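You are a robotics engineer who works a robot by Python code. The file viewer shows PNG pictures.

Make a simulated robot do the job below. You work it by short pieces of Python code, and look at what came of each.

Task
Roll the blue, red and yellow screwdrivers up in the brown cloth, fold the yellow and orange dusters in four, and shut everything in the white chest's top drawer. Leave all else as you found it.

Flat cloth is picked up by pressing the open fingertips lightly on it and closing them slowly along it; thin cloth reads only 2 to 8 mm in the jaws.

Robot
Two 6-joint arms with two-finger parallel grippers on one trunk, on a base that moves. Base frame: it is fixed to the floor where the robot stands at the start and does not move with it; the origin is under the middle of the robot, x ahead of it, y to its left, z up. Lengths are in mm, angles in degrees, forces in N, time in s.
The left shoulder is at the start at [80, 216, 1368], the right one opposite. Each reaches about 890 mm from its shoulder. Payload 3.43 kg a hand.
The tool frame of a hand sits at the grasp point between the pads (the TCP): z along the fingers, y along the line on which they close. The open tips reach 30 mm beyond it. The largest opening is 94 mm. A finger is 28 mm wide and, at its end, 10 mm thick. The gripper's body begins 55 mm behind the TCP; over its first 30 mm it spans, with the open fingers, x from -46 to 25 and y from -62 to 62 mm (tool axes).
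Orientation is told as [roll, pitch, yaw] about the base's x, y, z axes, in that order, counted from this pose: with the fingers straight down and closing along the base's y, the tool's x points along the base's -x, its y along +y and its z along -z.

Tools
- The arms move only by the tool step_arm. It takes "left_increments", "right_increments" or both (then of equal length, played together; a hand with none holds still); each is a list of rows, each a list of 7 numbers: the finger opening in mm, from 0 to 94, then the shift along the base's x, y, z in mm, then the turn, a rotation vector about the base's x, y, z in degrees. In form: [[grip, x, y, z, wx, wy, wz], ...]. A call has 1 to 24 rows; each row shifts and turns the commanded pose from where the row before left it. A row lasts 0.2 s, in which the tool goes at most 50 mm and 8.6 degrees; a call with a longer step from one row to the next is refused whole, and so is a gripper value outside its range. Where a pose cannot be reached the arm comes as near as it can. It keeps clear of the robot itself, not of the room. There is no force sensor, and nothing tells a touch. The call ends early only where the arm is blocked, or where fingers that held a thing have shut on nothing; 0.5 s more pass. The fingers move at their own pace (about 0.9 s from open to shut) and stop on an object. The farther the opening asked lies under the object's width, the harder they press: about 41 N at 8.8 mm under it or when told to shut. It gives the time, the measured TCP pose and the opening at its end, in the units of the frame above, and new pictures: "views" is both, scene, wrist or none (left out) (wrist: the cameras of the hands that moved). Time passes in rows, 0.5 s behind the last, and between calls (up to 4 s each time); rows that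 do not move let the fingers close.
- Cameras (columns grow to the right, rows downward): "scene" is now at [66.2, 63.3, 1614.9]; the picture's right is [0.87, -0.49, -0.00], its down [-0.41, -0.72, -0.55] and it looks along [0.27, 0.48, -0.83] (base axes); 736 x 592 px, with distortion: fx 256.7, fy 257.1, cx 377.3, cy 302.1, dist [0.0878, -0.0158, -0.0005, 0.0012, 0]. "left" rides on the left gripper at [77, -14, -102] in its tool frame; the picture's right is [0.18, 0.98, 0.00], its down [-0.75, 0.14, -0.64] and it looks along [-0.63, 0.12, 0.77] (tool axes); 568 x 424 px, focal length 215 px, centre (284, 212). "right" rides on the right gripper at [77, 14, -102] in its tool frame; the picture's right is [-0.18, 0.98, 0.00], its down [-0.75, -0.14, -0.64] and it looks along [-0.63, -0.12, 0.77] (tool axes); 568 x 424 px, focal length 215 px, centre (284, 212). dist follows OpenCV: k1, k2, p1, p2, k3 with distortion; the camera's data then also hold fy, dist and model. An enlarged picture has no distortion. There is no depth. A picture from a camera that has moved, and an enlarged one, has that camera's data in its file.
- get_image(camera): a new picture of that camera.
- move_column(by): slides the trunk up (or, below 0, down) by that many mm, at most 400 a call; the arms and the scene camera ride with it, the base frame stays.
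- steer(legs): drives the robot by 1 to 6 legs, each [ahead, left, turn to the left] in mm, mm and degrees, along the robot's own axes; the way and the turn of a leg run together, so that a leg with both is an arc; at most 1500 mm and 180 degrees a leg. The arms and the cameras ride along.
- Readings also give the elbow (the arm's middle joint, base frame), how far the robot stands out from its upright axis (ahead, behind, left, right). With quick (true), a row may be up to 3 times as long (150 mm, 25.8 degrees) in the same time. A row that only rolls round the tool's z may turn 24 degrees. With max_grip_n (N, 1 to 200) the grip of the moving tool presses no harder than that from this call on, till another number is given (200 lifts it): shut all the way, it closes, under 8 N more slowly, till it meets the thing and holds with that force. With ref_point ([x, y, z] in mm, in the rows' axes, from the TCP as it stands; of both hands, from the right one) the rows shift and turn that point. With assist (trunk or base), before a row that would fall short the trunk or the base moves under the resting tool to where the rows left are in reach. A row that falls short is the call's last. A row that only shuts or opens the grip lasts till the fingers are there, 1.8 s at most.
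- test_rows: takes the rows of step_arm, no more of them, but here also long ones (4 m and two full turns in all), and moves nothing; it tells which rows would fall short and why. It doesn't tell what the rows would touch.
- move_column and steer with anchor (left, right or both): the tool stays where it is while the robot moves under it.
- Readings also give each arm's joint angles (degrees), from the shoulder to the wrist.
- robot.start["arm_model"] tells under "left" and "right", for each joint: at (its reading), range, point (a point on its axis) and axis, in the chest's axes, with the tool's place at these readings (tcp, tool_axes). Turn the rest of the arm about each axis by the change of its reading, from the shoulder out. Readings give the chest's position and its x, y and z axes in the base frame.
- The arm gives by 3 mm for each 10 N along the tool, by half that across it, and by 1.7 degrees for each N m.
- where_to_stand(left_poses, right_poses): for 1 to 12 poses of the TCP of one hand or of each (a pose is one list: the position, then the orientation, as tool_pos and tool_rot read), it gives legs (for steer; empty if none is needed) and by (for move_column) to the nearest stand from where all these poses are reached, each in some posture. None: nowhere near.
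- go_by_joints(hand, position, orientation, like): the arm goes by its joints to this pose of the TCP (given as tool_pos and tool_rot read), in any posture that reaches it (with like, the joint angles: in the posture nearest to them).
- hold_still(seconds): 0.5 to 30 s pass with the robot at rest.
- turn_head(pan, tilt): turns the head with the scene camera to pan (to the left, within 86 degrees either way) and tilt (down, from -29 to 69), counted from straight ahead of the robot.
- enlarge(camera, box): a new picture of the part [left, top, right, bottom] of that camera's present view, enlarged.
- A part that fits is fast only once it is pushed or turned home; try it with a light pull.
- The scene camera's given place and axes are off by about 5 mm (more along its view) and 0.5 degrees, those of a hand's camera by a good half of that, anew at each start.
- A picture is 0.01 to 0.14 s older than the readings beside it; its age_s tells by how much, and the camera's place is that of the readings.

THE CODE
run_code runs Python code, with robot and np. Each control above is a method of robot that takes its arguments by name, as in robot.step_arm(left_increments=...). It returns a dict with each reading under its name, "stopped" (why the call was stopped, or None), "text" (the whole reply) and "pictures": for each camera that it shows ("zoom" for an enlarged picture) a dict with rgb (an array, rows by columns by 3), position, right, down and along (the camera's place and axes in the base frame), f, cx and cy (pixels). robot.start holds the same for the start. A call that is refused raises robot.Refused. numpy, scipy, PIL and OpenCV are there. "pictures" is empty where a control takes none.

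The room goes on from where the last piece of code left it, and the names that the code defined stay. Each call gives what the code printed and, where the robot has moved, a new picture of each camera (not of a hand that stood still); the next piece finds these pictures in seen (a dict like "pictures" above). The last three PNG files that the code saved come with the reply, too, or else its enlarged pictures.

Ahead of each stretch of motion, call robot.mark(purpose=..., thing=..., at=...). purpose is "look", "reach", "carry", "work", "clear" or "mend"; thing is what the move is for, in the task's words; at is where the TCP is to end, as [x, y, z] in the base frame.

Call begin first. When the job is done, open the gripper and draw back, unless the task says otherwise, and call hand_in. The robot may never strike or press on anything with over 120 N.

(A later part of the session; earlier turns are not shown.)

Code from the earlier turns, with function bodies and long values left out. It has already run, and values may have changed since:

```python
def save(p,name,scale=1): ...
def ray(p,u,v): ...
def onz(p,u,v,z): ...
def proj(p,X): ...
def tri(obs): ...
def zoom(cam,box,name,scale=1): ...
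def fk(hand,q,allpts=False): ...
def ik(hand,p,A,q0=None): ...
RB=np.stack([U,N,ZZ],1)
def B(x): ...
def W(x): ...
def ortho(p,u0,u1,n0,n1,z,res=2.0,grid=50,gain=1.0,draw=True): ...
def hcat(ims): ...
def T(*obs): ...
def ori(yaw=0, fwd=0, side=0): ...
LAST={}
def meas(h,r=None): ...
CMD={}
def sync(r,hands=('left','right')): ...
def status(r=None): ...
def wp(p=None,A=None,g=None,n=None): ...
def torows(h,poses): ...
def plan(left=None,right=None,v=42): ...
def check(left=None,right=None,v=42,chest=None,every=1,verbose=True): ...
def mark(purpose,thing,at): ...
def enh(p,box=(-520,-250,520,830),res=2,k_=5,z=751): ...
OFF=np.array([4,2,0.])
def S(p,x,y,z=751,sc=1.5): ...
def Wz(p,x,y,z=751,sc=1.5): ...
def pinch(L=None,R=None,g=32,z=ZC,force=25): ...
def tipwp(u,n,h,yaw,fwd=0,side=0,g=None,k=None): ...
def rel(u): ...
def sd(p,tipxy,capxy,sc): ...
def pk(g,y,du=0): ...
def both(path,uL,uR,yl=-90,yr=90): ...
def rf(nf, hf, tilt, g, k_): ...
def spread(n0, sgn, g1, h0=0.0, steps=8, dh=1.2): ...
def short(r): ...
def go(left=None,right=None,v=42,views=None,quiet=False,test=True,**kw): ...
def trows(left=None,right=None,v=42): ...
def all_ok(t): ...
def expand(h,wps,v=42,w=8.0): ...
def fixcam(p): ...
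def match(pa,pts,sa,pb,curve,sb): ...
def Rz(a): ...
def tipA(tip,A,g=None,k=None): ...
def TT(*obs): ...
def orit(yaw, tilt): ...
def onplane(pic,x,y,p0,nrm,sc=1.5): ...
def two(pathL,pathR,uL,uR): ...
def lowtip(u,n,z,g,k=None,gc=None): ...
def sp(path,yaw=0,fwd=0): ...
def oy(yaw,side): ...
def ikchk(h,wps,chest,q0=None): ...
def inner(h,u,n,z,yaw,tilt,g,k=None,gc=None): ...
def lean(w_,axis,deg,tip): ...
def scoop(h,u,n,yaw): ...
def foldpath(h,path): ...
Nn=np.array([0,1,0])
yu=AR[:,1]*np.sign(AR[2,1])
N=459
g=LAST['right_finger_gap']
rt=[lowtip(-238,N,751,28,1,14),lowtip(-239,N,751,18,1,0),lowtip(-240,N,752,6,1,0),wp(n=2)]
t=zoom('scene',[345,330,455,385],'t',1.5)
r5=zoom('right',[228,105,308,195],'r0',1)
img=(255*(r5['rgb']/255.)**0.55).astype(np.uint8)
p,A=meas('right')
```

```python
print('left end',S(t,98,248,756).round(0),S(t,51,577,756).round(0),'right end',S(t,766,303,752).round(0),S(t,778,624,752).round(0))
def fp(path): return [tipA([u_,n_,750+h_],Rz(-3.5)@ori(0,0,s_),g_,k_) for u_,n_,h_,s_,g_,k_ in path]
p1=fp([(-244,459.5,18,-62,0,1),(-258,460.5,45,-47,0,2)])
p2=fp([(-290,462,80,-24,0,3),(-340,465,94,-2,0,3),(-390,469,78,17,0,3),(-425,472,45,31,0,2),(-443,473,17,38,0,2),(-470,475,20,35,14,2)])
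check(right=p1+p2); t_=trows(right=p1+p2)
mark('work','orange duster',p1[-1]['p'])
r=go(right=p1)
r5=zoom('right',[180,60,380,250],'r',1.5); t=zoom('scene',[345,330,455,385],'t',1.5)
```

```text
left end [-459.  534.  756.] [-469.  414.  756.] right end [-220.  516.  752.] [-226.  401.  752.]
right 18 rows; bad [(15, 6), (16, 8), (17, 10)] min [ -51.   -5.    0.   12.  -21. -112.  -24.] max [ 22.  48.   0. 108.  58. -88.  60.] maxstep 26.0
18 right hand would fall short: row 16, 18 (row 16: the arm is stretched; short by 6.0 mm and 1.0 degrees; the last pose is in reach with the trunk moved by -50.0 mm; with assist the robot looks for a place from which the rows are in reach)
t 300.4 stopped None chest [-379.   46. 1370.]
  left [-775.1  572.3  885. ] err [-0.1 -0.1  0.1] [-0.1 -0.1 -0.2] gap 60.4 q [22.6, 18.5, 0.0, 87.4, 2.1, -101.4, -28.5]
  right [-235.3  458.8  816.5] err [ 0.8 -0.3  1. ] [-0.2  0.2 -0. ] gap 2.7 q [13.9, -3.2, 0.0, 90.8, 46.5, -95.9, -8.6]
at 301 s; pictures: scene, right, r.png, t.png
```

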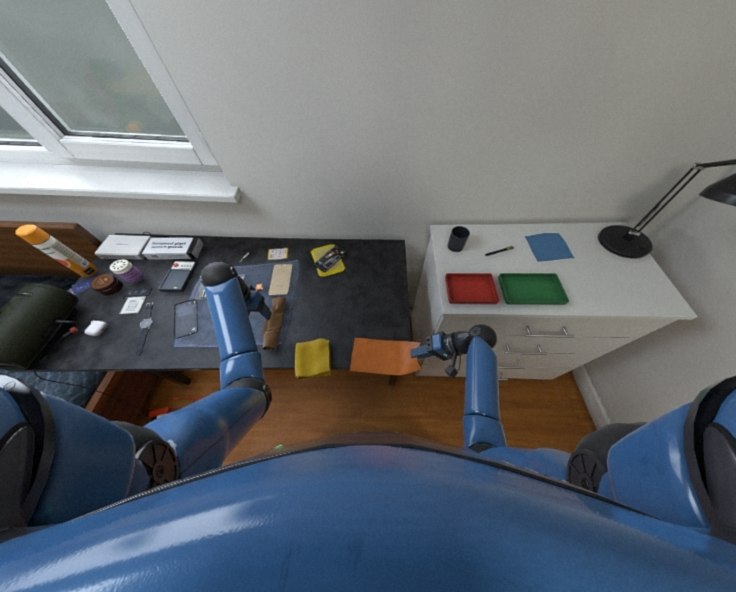

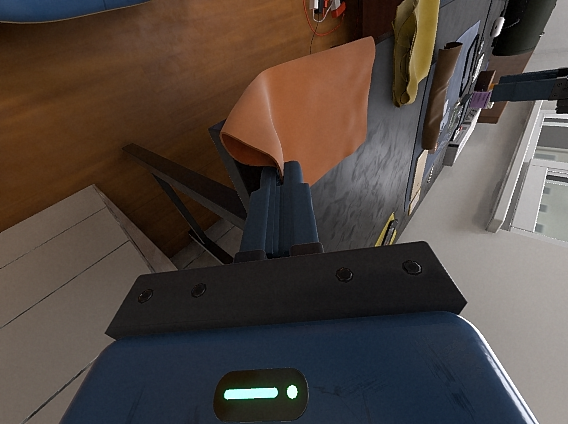

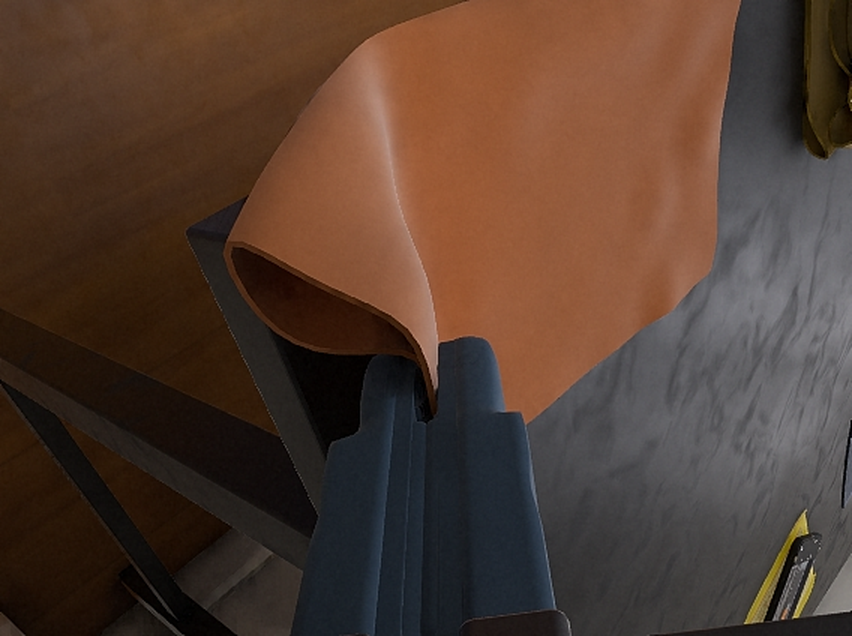

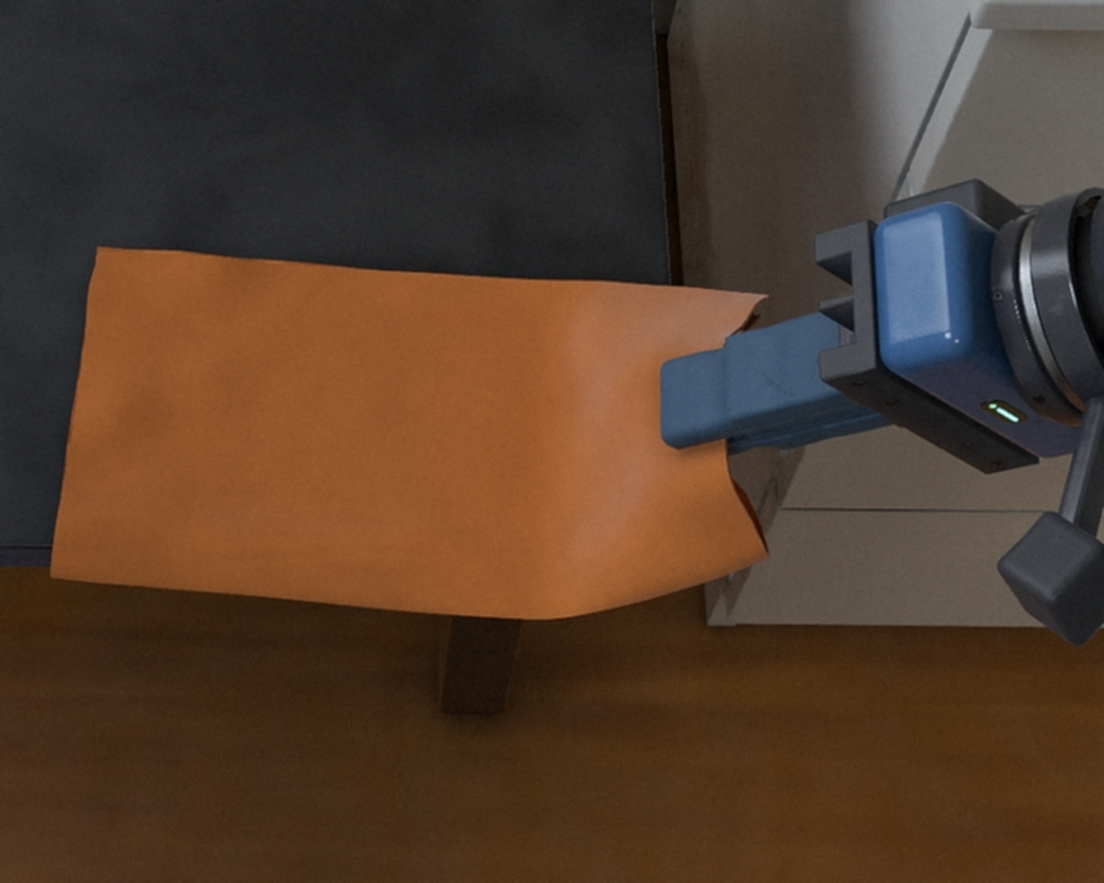

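```python
p2=fp([(-288,462,82,-25,0,3),(-340,465,100,-3,0,3),(-392,469,84,17,0,3),(-420,471,58,28,0,2)])
check(right=p2+fp([(-443,473,17,32,0,2),(-468,475,22,26,14,2)]))
mark('work','orange duster',p2[-1]['p'])
r=go(right=p2)
r5=zoom('right',[160,40,420,250],'r',1.5); t=zoom('scene',[325,315,435,395],'t',1.5)
```

```text
right 15 rows; bad [] min [ -49.   -5.    0.   34.  -19. -113.   -1.] max [  8.  37.   0. 108.  40. -95.  54.] maxstep 17.0
t 303.4 stopped None chest [-379.   46. 1370.]
  left [-774.7  572.1  885.2] err [ 0.3 -0.3  0.3] [-0.1 -0.1 -0.2] gap 60.4 q [22.6, 18.5, 0.0, 87.4, 2.1, -101.4, -28.5]
  right [-433.1  471.5  835.3] err [ 1.  -0.4  0.8] [-0.3  0.5 -0.4] gap 2.7 q [-45.7, 25.5, 0.0, 63.6, -18.3, -110.0, 46.7]
at 304 s; pictures: scene, right, r.png, t.png
```

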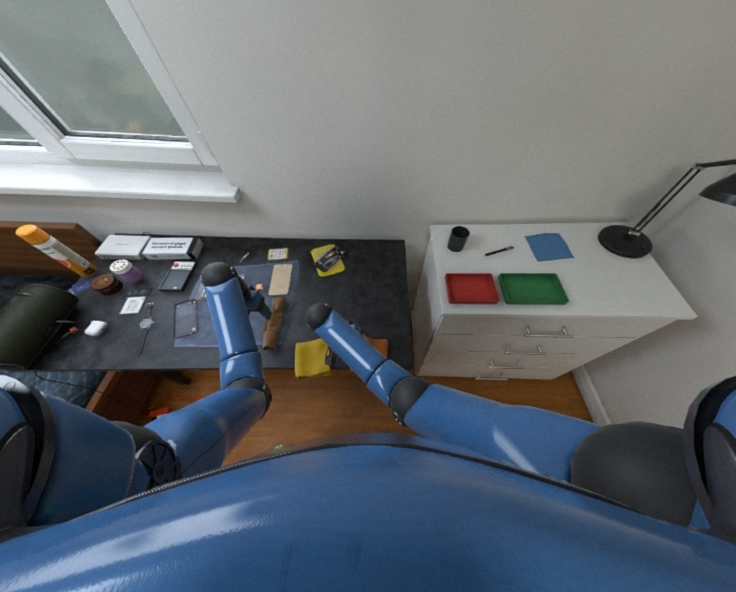

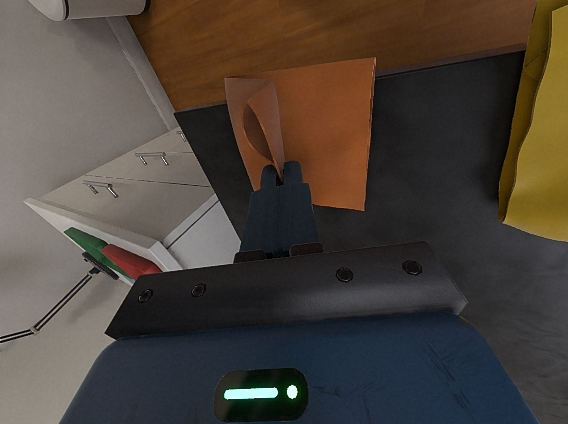

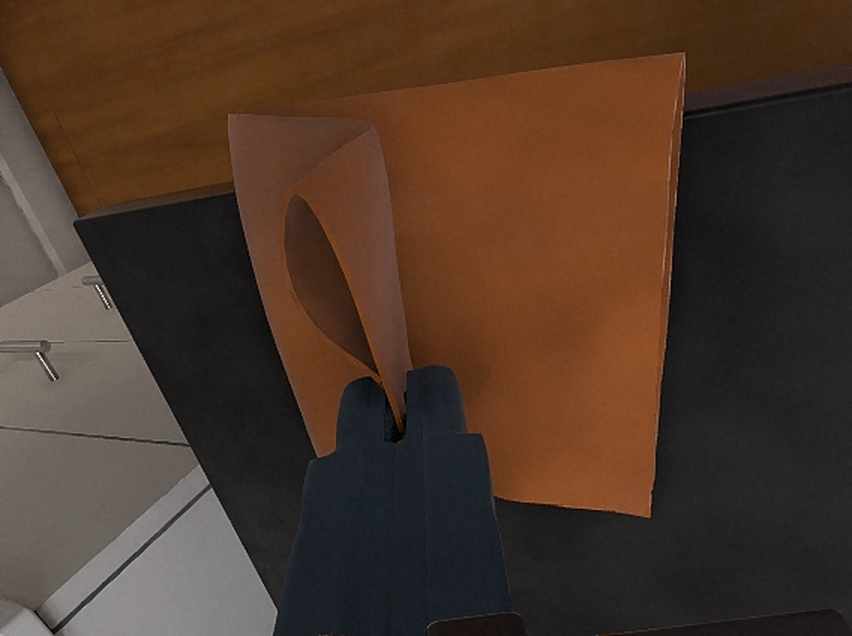

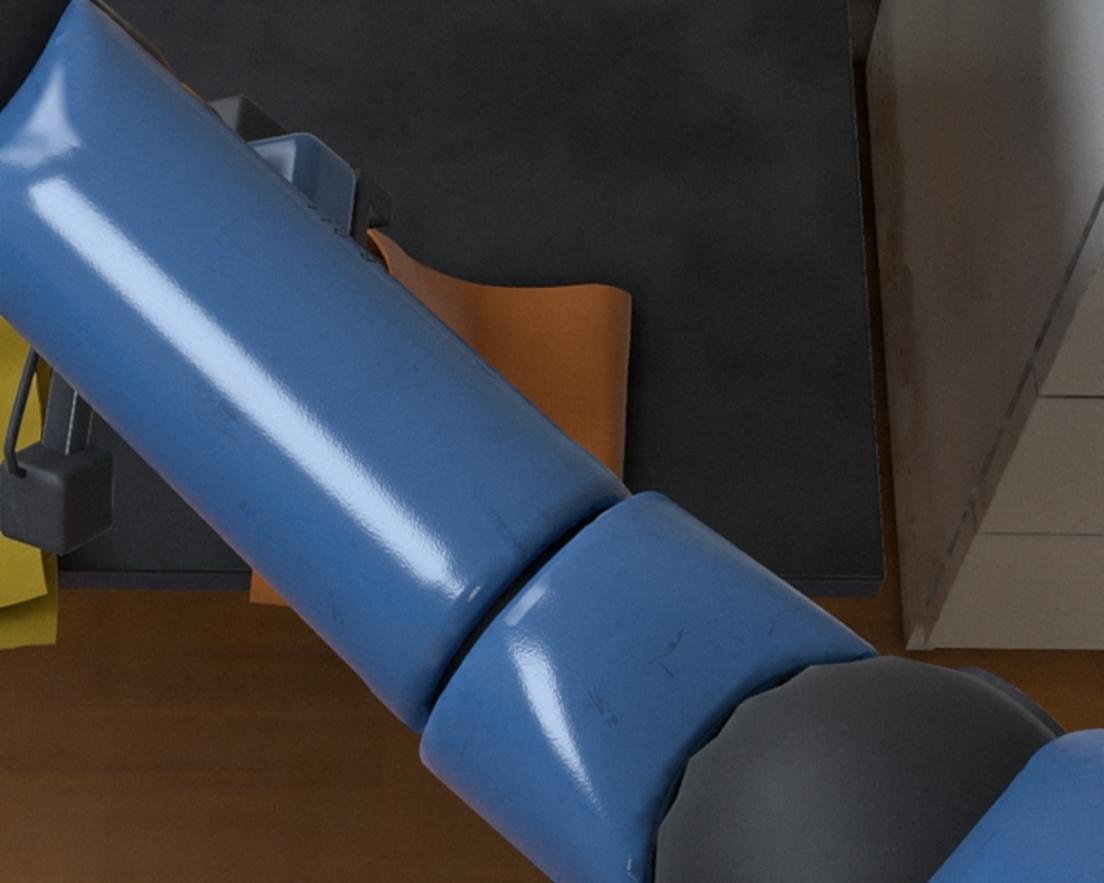

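```python
c1_,c2_=Wz(r5,685,53,755),Wz(r5,651,517,754); print(c1_.round(0),c2_.round(0),'fold',Wz(r5,230,115,757).round(0),S(t,632,295,760).round(0))
mid=(c1_+c2_)/2; print(mid)
p3=fp([(mid[0]+28,mid[1]-1,30,32,0,2),(mid[0]+20,mid[1]-1,16,33,0,1)])
check(right=p3); mark('work','orange duster',p3[-1]['p'])
r=go(right=p3)
r5=zoom('right',[160,40,420,250],'r',1.5); t=zoom('scene',[325,315,435,395],'t',1.5)
```

```text
[-470.  417.  755.] [-461.  538.  754.] fold [-352.  407.  757.] [-339.  525.  760.]
[-465.4  477.3  754.5]
right 3 rows; bad [] min [ -49.   30.    0.   26.  -20. -106.   49.] max [-47.  41.   0.  53. -19. -94.  56.] maxstep 15.0
t 304.6 stopped None chest [-380.   46. 1370.]
  left [-775.3  572.3  884.8] err [-0.3 -0.1 -0.1] [-0.1 -0.1 -0.2] gap 60.4 q [22.6, 18.5, 0.0, 87.4, 2.1, -101.3, -28.5]
  right [-461.9  476.9  791.3] err [-0.1 -0.4  0.1] [ 0.   0.2 -0. ] gap 2.7 q [-48.6, 40.0, 0.0, 28.2, -19.3, -94.9, 55.3]
at 305 s; pictures: scene, right, r.png, t.png
```

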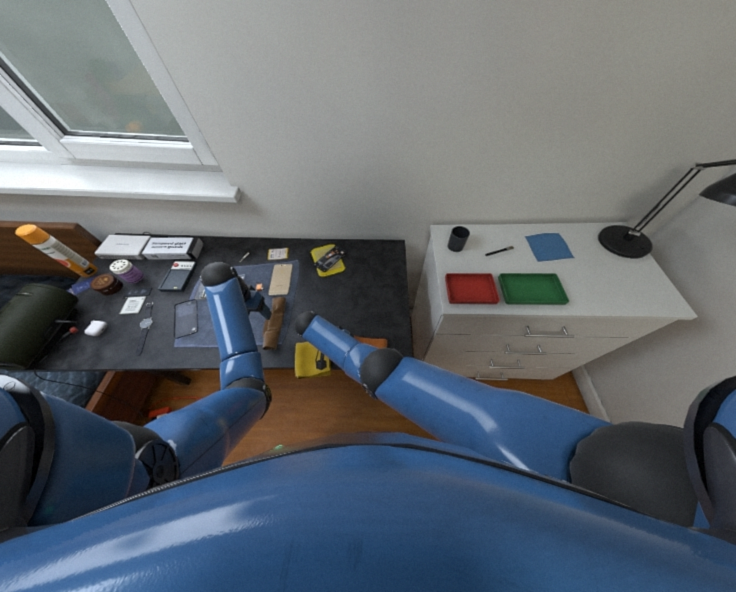

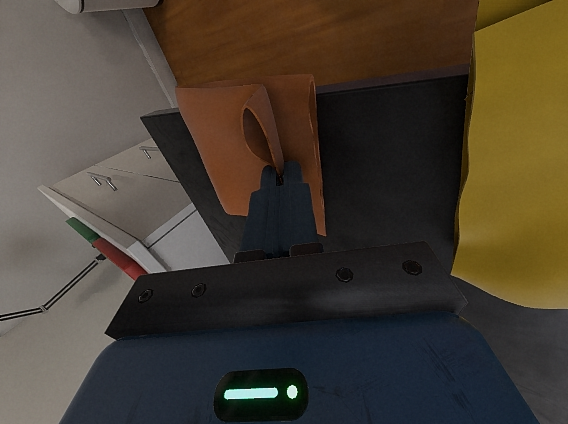

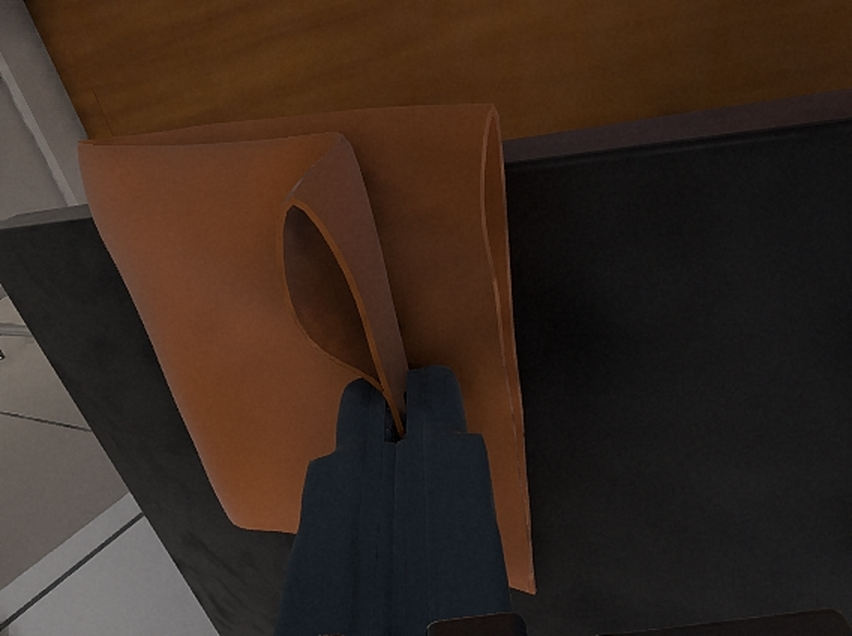

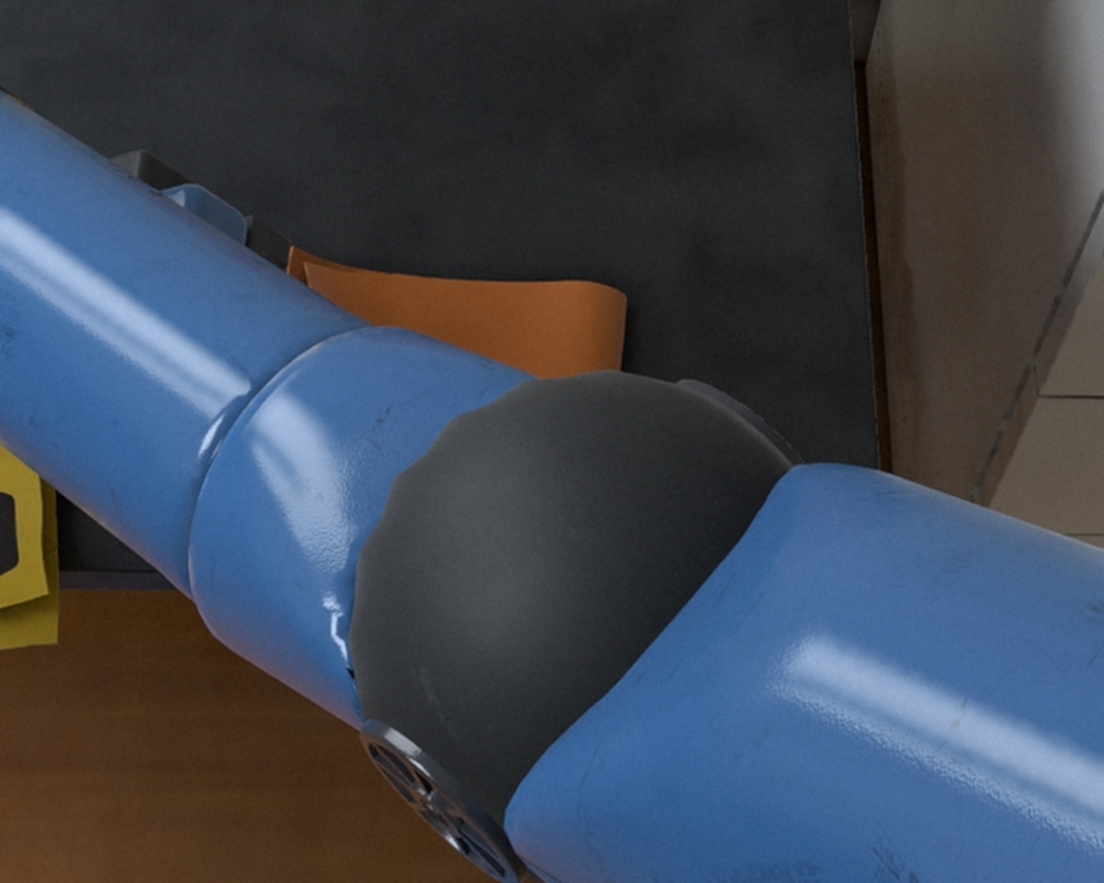

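```python
print(W(r5['position']).round(0))
for nn in (414,418,422,426): print(nn,'base',onplane(r5,340,133,np.array([0,nn-4,0]),Nn).round(0),'top',onplane(r5,292,205,np.array([0,nn,0]),Nn).round(0))
print('lower end',Wz(r5,494,104,755).round(0),Wz(r5,535,594,753).round(0),'fold',Wz(r5,80,142,757).round(0),Wz(r5,235,525,760).round(0))
```

```text
[-533.  403.  869.]
414 base [-491.  410.  817.] top [-488.  414.  823.]
418 base [-465.  414.  786.] top [-471.  418.  806.]
422 base [-439.  418.  756.] top [-454.  422.  789.]
426 base [-413.  422.  725.] top [-436.  426.  772.]
lower end [-473.  418.  755.] [-464.  540.  753.] fold [-356.  409.  757.] [-343.  538.  760.]
at 305 s; pictures: none, as the robot has not moved
```

```python
p4=fp([(-448,476,16,33,14,1),(-446,476,19,32,14,1),(-453,476,19,30,14,1),(-476,477,21,25,14,2),(-482,477,45,18,14,1),(-440,470,85,0,14,3),(-330,450,110,-8,14,3)])
check(right=p4); mark('clear','orange duster',p4[-1]['p'])
r=go(right=p4)
t=zoom('scene',[285,315,415,405],'t',1.5); r5=zoom('right',[160,40,480,280],'r',1.5)
```

```text
right 12 rows; bad [] min [ -49.    0.    0.   25.  -19. -108.   29.] max [-22.  42.   0. 112.   8. -93.  56.] maxstep 19.0
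t 307.6 stopped None chest [-379.   46. 1370.]
  left [-774.8  571.9  885.4] err [ 0.2 -0.4  0.5] [ 0.  -0.1 -0.2] gap 60.4 q [22.6, 18.5, 0.0, 87.4, 2.1, -101.4, -28.5]
  right [-325.1  448.5  890.7] err [ 0.7 -1.2  1. ] [-0.3  0.5 -0. ] gap 13.7 q [-22.0, 0.4, 0.0, 111.8, 8.2, -108.6, 28.7]
at 308 s; pictures: scene, right, t.png, r.png
```

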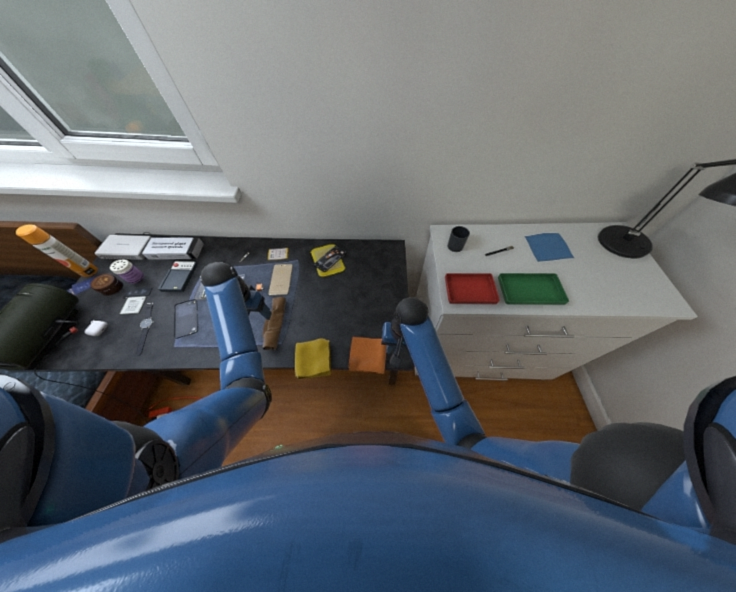

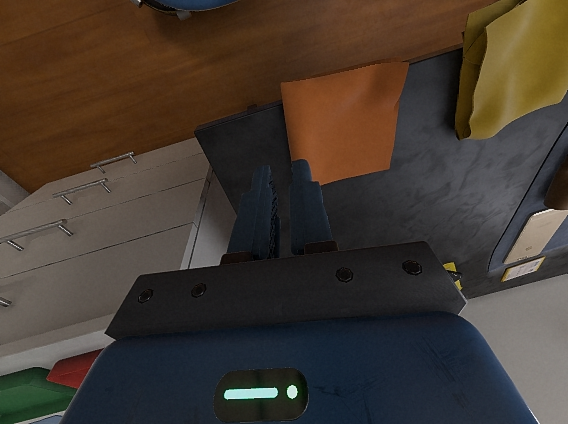

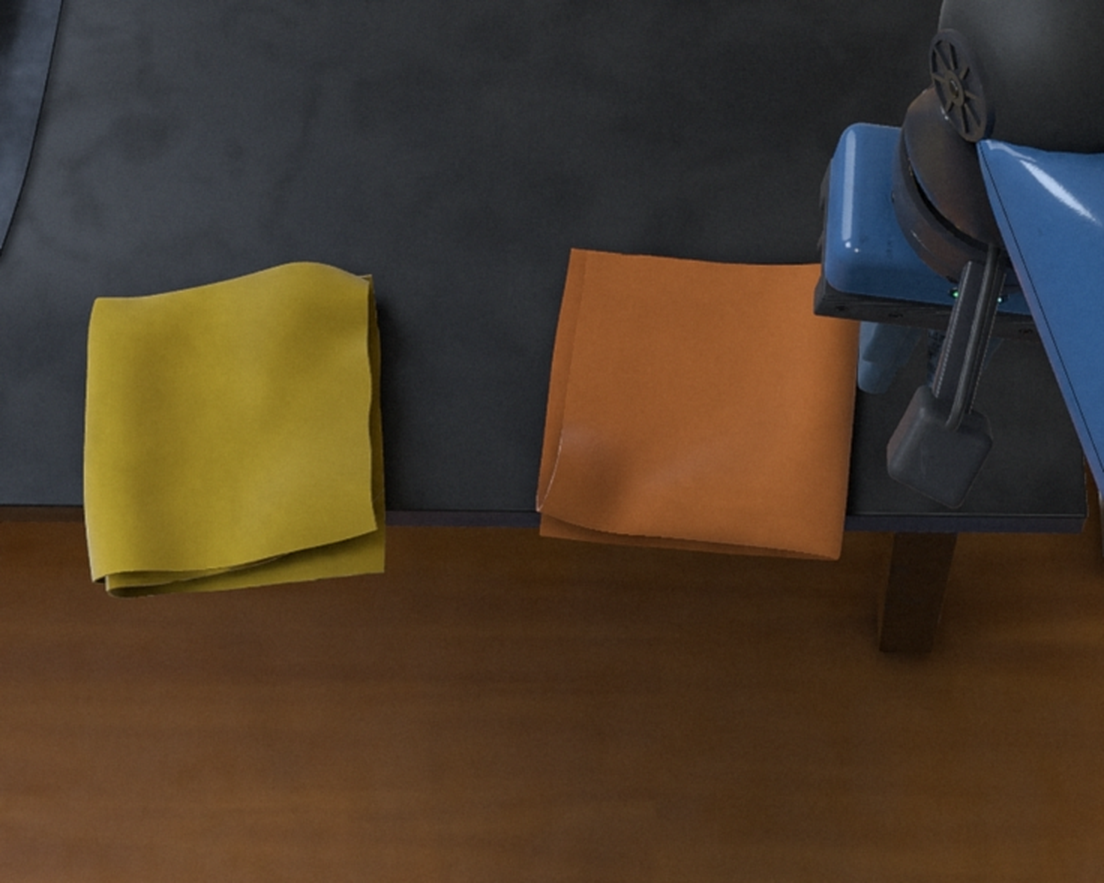

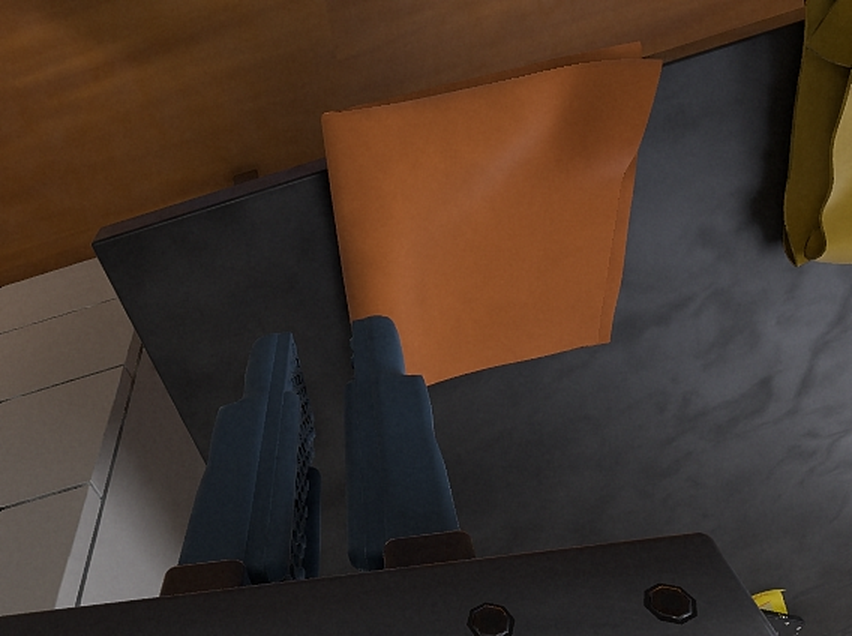

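```python
c=zoom('scene',[425,285,700,400],'c',1.5); hz=zoom('scene',[510,305,590,375],'h',1.5); rr=zoom('right',[0,130,230,360],'rr',1.5)
```

```text
at 308 s; pictures: c.png, h.png, rr.png
```

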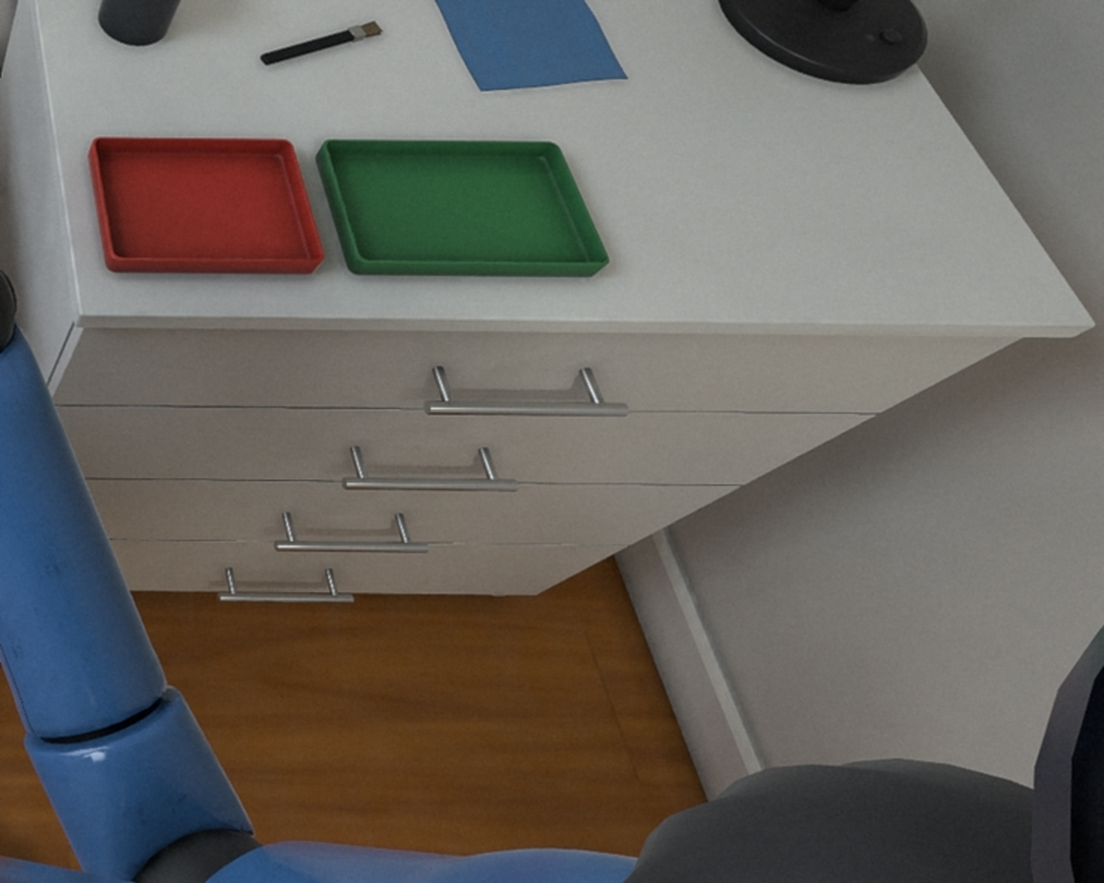

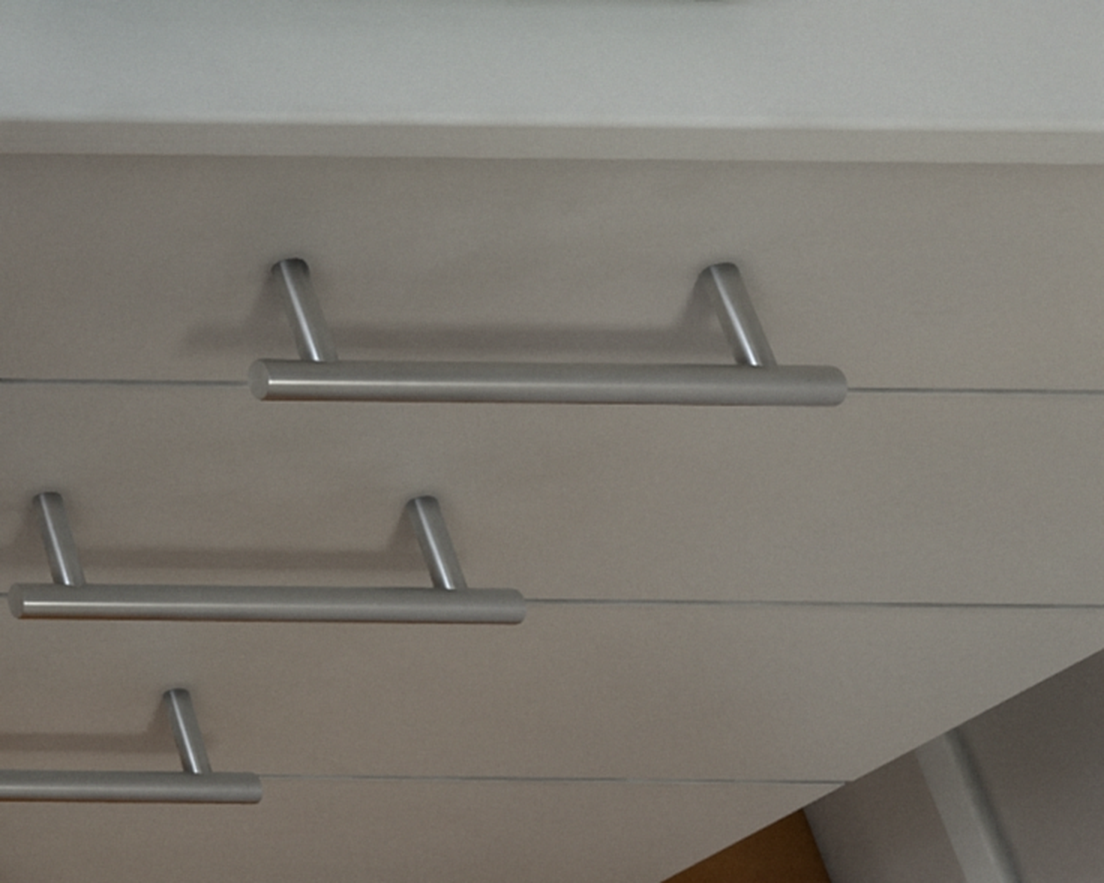

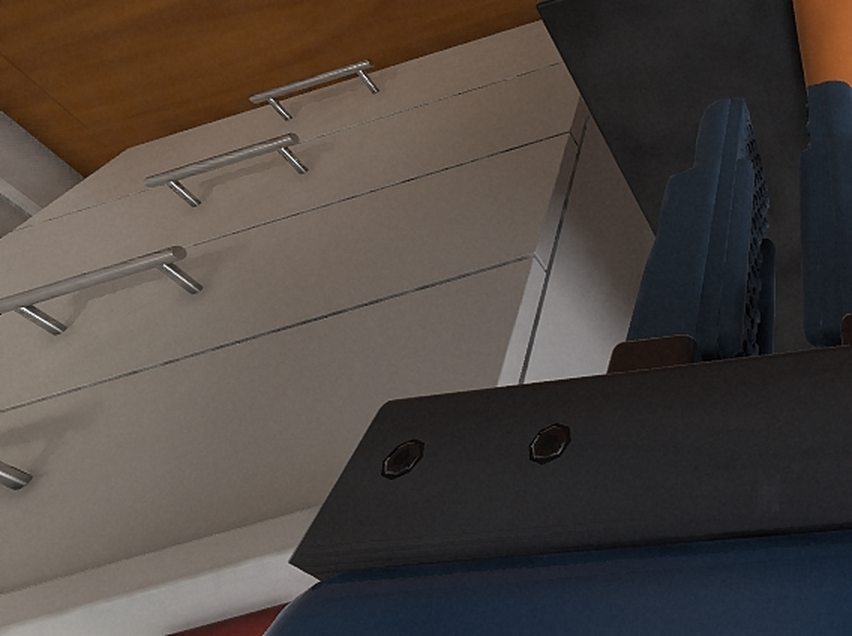

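```python
print('2nd bar left end',TT((hz,15,601),(rr,180,252)),'2nd post base',TT((hz,47,497),(rr,197,290)),TT((hz,422,501),(rr,60,330)))
print('top left post base',TT((hz,289,265),(rr,24,482)))
print('front lower-left corner',TT((c,55,405),(rr,532,256)))
nf=597
for nm,x,y in [('post L',289,265),('post R',718,269),('seam',500,385)]: print(nm,[onplane(hz,x,y,np.array([0,nn,0]),Nn).round(0) for nn in (590,597,604)])
for z in (730,740,750): print(z,S(hz,258,380,z).round(0),S(hz,840,386,z).round(0),S(hz,289,265,z).round(0))
print('top corners',S(c,78,316,850).round(0),S(c,1095,323,850).round(0))
```

```text
2nd bar left end (array([150.6, 557.7, 573.7]), [3.0, 3.0]) 2nd post base (array([170.4, 594.2, 573.6]), [2.7, 2.7]) (array([297.7, 594.6, 570.7]), [2.8, 2.8])
top left post base (array([172.2, 596. , 740. ]), [2.3, 2.3])
front lower-left corner (array([-142.1,  593.2,  667.7]), [1.7, 1.7])
post L [array([168., 590., 747.]), array([177., 597., 733.]), array([185., 604., 720.])]
post R [array([293., 590., 746.]), array([304., 597., 732.]), array([314., 604., 718.])]
seam [array([272., 590., 666.]), array([283., 597., 651.]), array([293., 604., 636.])]
730 [163. 563. 730.] [331. 562. 730.] [183. 601. 730.]
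740 [157. 559. 740.] [323. 557. 740.] [176. 596. 740.]
750 [150. 554. 750.] [315. 553. 750.] [170. 591. 750.]
top corners [-156.  583.  850.] [622. 581. 850.]
at 308 s; pictures: none, as the robot has not moved
```

```python
ch=W(LAST['chest position'])
for yaw in (90,-90):
    AH=ori(yaw,48,0)
    print(yaw); ikchk('right',[tipA(np.array([222,nn,741])+16*AH[:,2],AH) for nn in (558,480,400,320,240)],ch)
ikchk('left',[tipwp(-590,400,0,-90,45),tipwp(-590,428,0,-90,47)],ch)
ikchk('right',[tipwp(-400,428,0,90,47)],ch)
```

```text
90
right [222. 548. 750.] e 11.3 [  54.   26.    0.   41.   51.  -47. -172.]
right [222. 470. 750.] e 13.0 [  63.   16.    0.   56.   48.  -57. -172.]
right [222. 390. 750.] e 24.2 [  72.   10.    0.   67.   45.  -66. -172.]
right [222. 310. 750.] e 42.0 [  81.    6.    0.   74.   42.  -74. -172.]
right [222. 230. 750.] e 64.3 [  91.    5.    0.   78.   39.  -82. -172.]
-90
right [222. 548. 750.] e 0.0 [ 55.  29.   0.  33.  58. -46.  -1.]
right [222. 470. 750.] e 0.0 [ 64.  18.   0.  51.  53. -57.   1.]
right [222. 390. 750.] e 0.0 [ 74.  12.   0.  60.  51. -66.  -4.]
right [222. 310. 750.] e 0.0 [ 86.   9.   0.  63.  50. -75. -10.]
right [222. 230. 750.] e 0.0 [ 97.  10.   0.  63.  48. -84. -18.]
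left [-590.  379.  771.] e 0.0 [ -3. -35.   0. 107.  -4. -26. -85.]
left [-590.  406.  770.] e 0.0 [ -2. -32.   0. 104.  -3. -25. -86.]
right [-400.  406.  770.] e 0.0 [-61. -11.   0.  90. -47. -62. -12.]
at 308 s; pictures: none, as the robot has not moved
```

```python
AH=ori(-90,48,0); bar=np.array([222,558,741.])
rt=[tipwp(-150,440,135,-30,15,0,25,5),tipwp(90,465,90,-72,39,0,36,6),tipA(bar-38*AH[:,2],AH,38,4)]
lf=[tipwp(-700,460,95,-45,20,0,60,6),tipwp(-615,385,60,-80,38,0,60,6),tipwp(-588,368,15,-87,45,0,60,3)]
check(lf,rt); t_=trows(lf,rt)
```

```text
left 15 rows; bad [] min [  -5.  -41.    0.   94.   -8. -100.  -94.] max [ 22.  13.   0. 124.   8. -26. -34.] maxstep 11.0
right 15 rows; bad [] min [ -18.  -15.    0.   57.    1. -107.   10.] max [ 60.  18.   0. 129.  49. -58.  29.] maxstep 15.0
15 every row is in reach
at 308 s; pictures: scene
```

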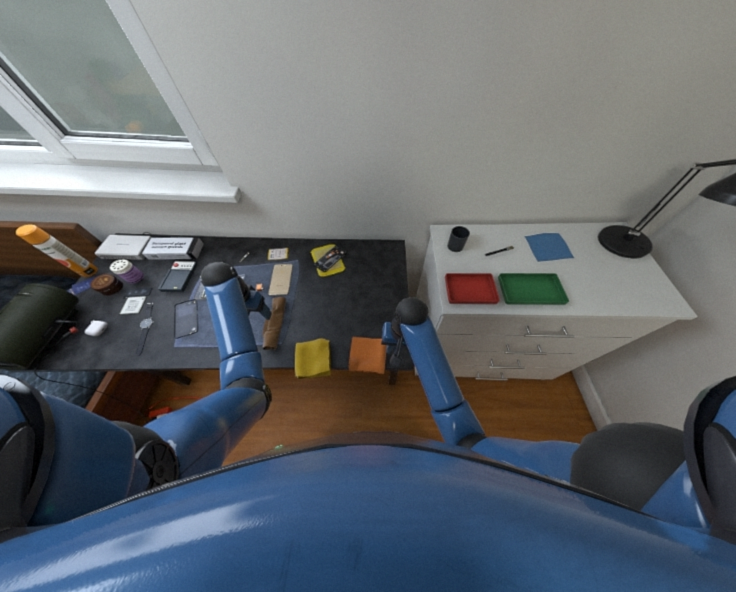

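```python
mark('reach',"white chest's top drawer",rt[-1]['p'])
r=go(lf,rt)
r_=zoom('right',[150,40,420,260],'r',1.5); l=zoom('left',[150,40,420,260],'l',1.5); hz=zoom('scene',[500,305,600,395],'h',1.5)
```

```text
t 311.2 stopped None chest [-379.   46. 1370.]
  left [-588.8  346.1  786.8] err [-0.8 -0.7  0.6] [ 0.   0.1 -0.2] gap 60.4 q [-4.9, -41.1, 0.0, 111.6, -7.6, -25.7, -77.1]
  right [222.2 506.3 788.3] err [ 0.2 -1.2  1.8] [ 0.3  0.1 -0. ] gap 36.7 q [59.8, 18.3, 0.0, 57.6, 49.4, -58.2, 9.9]
at 311 s; pictures: scene, right, left, r.png, l.png, h.png
```

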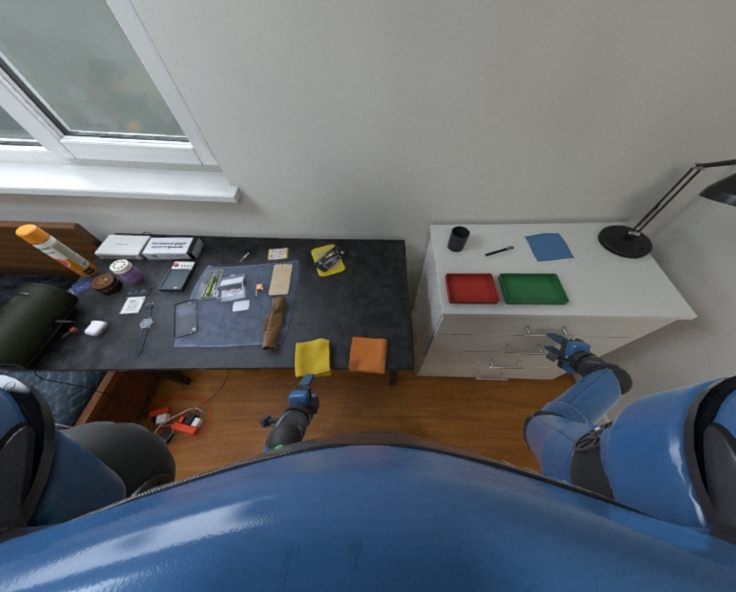

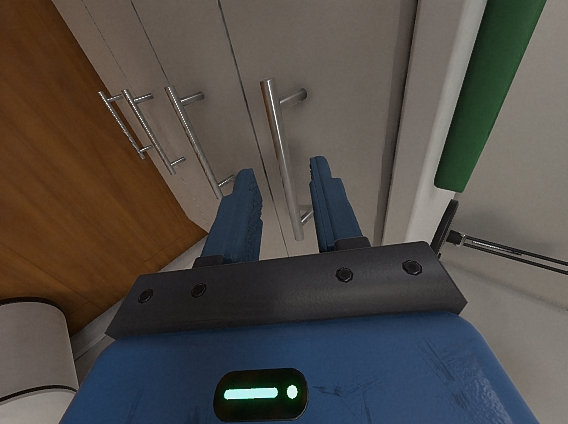

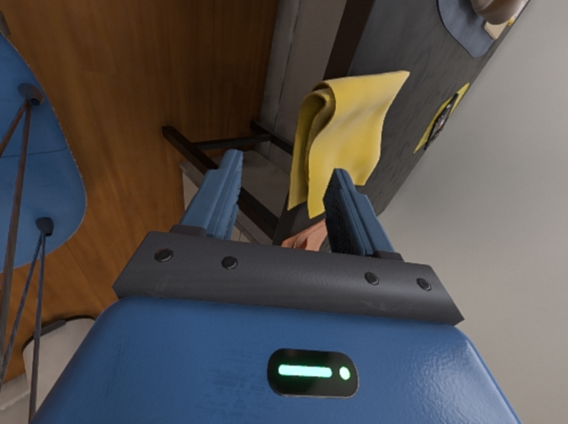

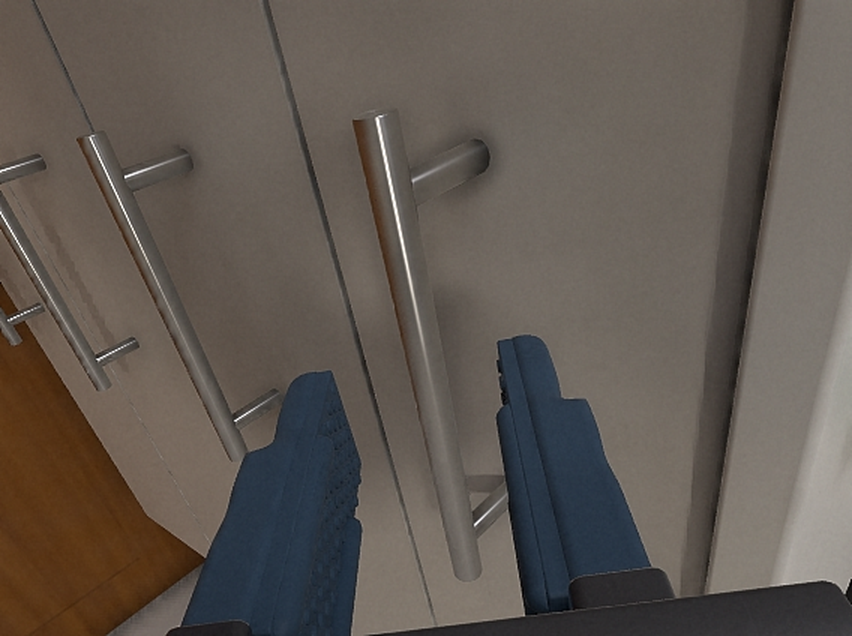

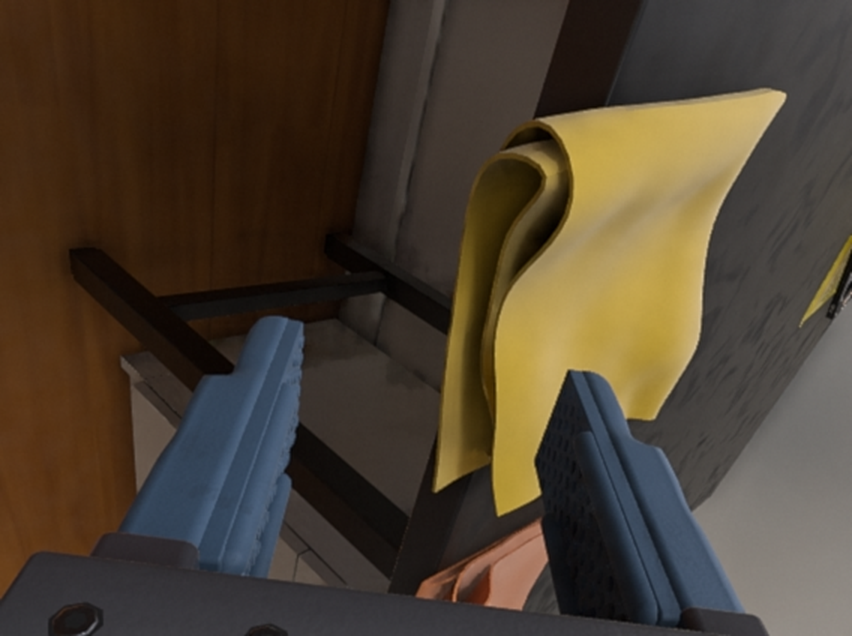

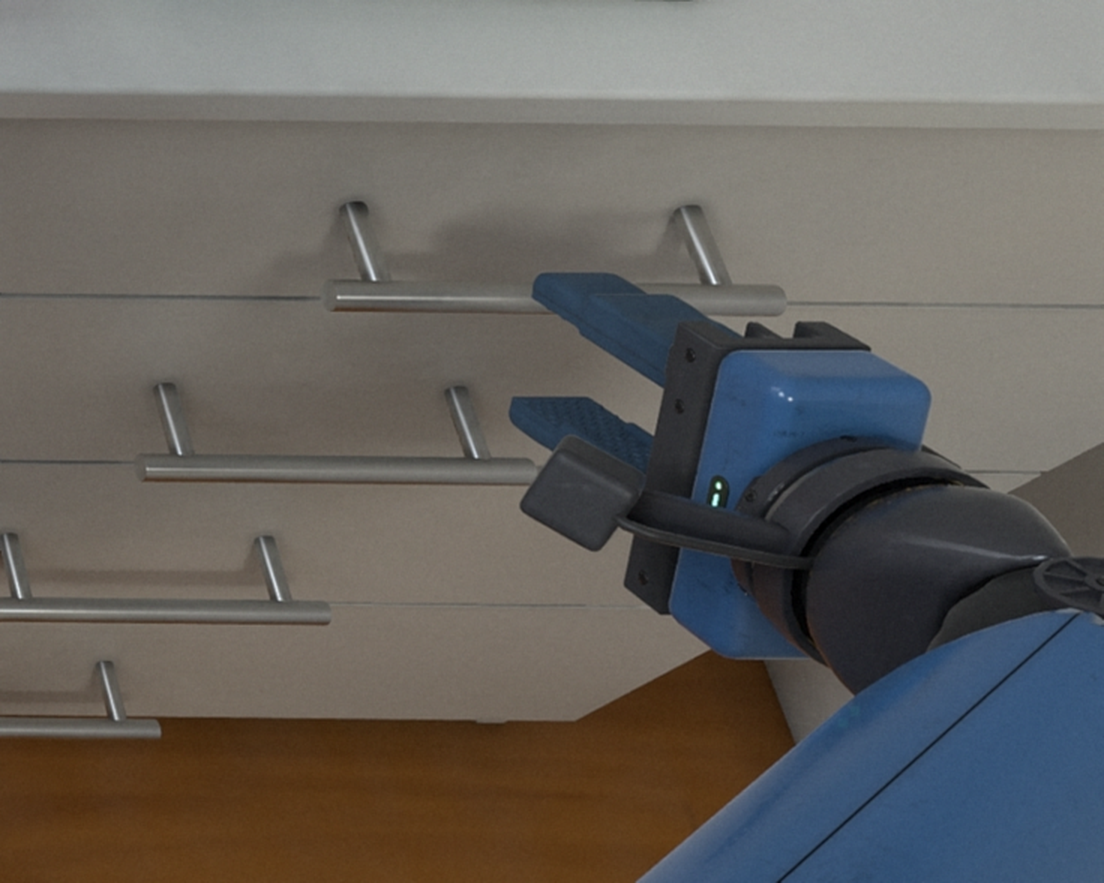

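```python
bl=TT((hz,330,295),(r_,375,116)); br=TT((hz,782,301),(r_,468,575)); pb=TT((hz,353,208),(r_,478,156)); print(bl,br,pb)
# bar from the hand camera alone, with the known length
p,A=meas('right'); m_=(bl[0]*0.58+br[0]*0.42); print('bar in tool',(A.T@(m_-p)).round(1),(A.T@(bl[0]-p)).round(1),(A.T@(br[0]-p)).round(1))
print('top edge dir',S(hz,0,92,850).round(1),S(hz,1100,102,850).round(1))
```

```text
(array([167.5, 568.5, 723. ]), [4.3, 4.3]) (array([311.7, 548.4, 750.9]), [2.2, 2.2]) (array([184.9, 601.8, 728.9]), [5.2, 5.2])
bar in tool [-6.  -4.2 75.8] [54.5 -7.4 90. ] [-89.6   0.2  56.2]
top edge dir [  0.3 582.1 850. ] [370.8 580.  850. ]
at 311 s; pictures: none, as the robot has not moved
```

```python
def rayW(pic,x,y,sc=1.5):
    o=W(pic['position']); d=W(onz(pic,x/sc,y/sc,0))-o; return o,d/np.linalg.norm(d)
o,d1=rayW(r_,375,116); _,d2=rayW(r_,468,575)
for L_ in (164,168):
    s=np.linalg.lstsq(np.stack([-d1,d2],1),np.array([L_,0,0]),rcond=None)[0]; P1,P2=o+s[0]*d1,o+s[1]*d2; print(L_,P1.round(1),P2.round(1),(A.T@((P1+P2)/2-p)).round(1))
print('post base',TT((rr,24,482),(r_,478,156)),'2nd end',TT((rr,180,252),(r_,91,135)))
```

```text
164 [167.7 558.8 738.5] [331.7 558.5 738.3] [-27.6  -2.4  72.3]
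168 [168.3 561.7 735.4] [336.3 561.4 735.1] [-30.2  -2.8  76.5]
post base (array([189.2, 605.7, 731.2]), [0.8, 0.8]) 2nd end (array([168.6, 566.3, 558.1]), [1.6, 1.6])
at 311 s; pictures: none, as the robot has not moved
```

```python
r6=r_
tgt=p+A@np.array([-8,-2.8,63]); tgt2=CMD['right'][0]+A@np.array([-8,-2.8,63])
print(tgt.round(1)); mark('reach',"white chest's top drawer",tgt)
r=go(right=[wp(tgt,AH,31,3)])
r_=zoom('right',[150,20,420,280],'r',1.5)
```

```text
[230.1 551.5 744.3]
t 312.7 stopped None chest [-379.   46. 1371.]
  left [-588.6  346.3  787. ] err [-0.6 -0.5  0.8] [ 0.   0.2 -0.2] gap 60.4 q [-4.9, -41.1, 0.0, 111.5, -7.6, -25.7, -77.1]
  right [229.7 550.9 745.4] err [-0.4 -0.5  1.1] [0.2 0.2 0.1] gap 30.8 q [55.6, 38.6, 0.0, 12.4, 67.6, -41.7, -15.1]
at 313 s; pictures: scene, right, r.png
```

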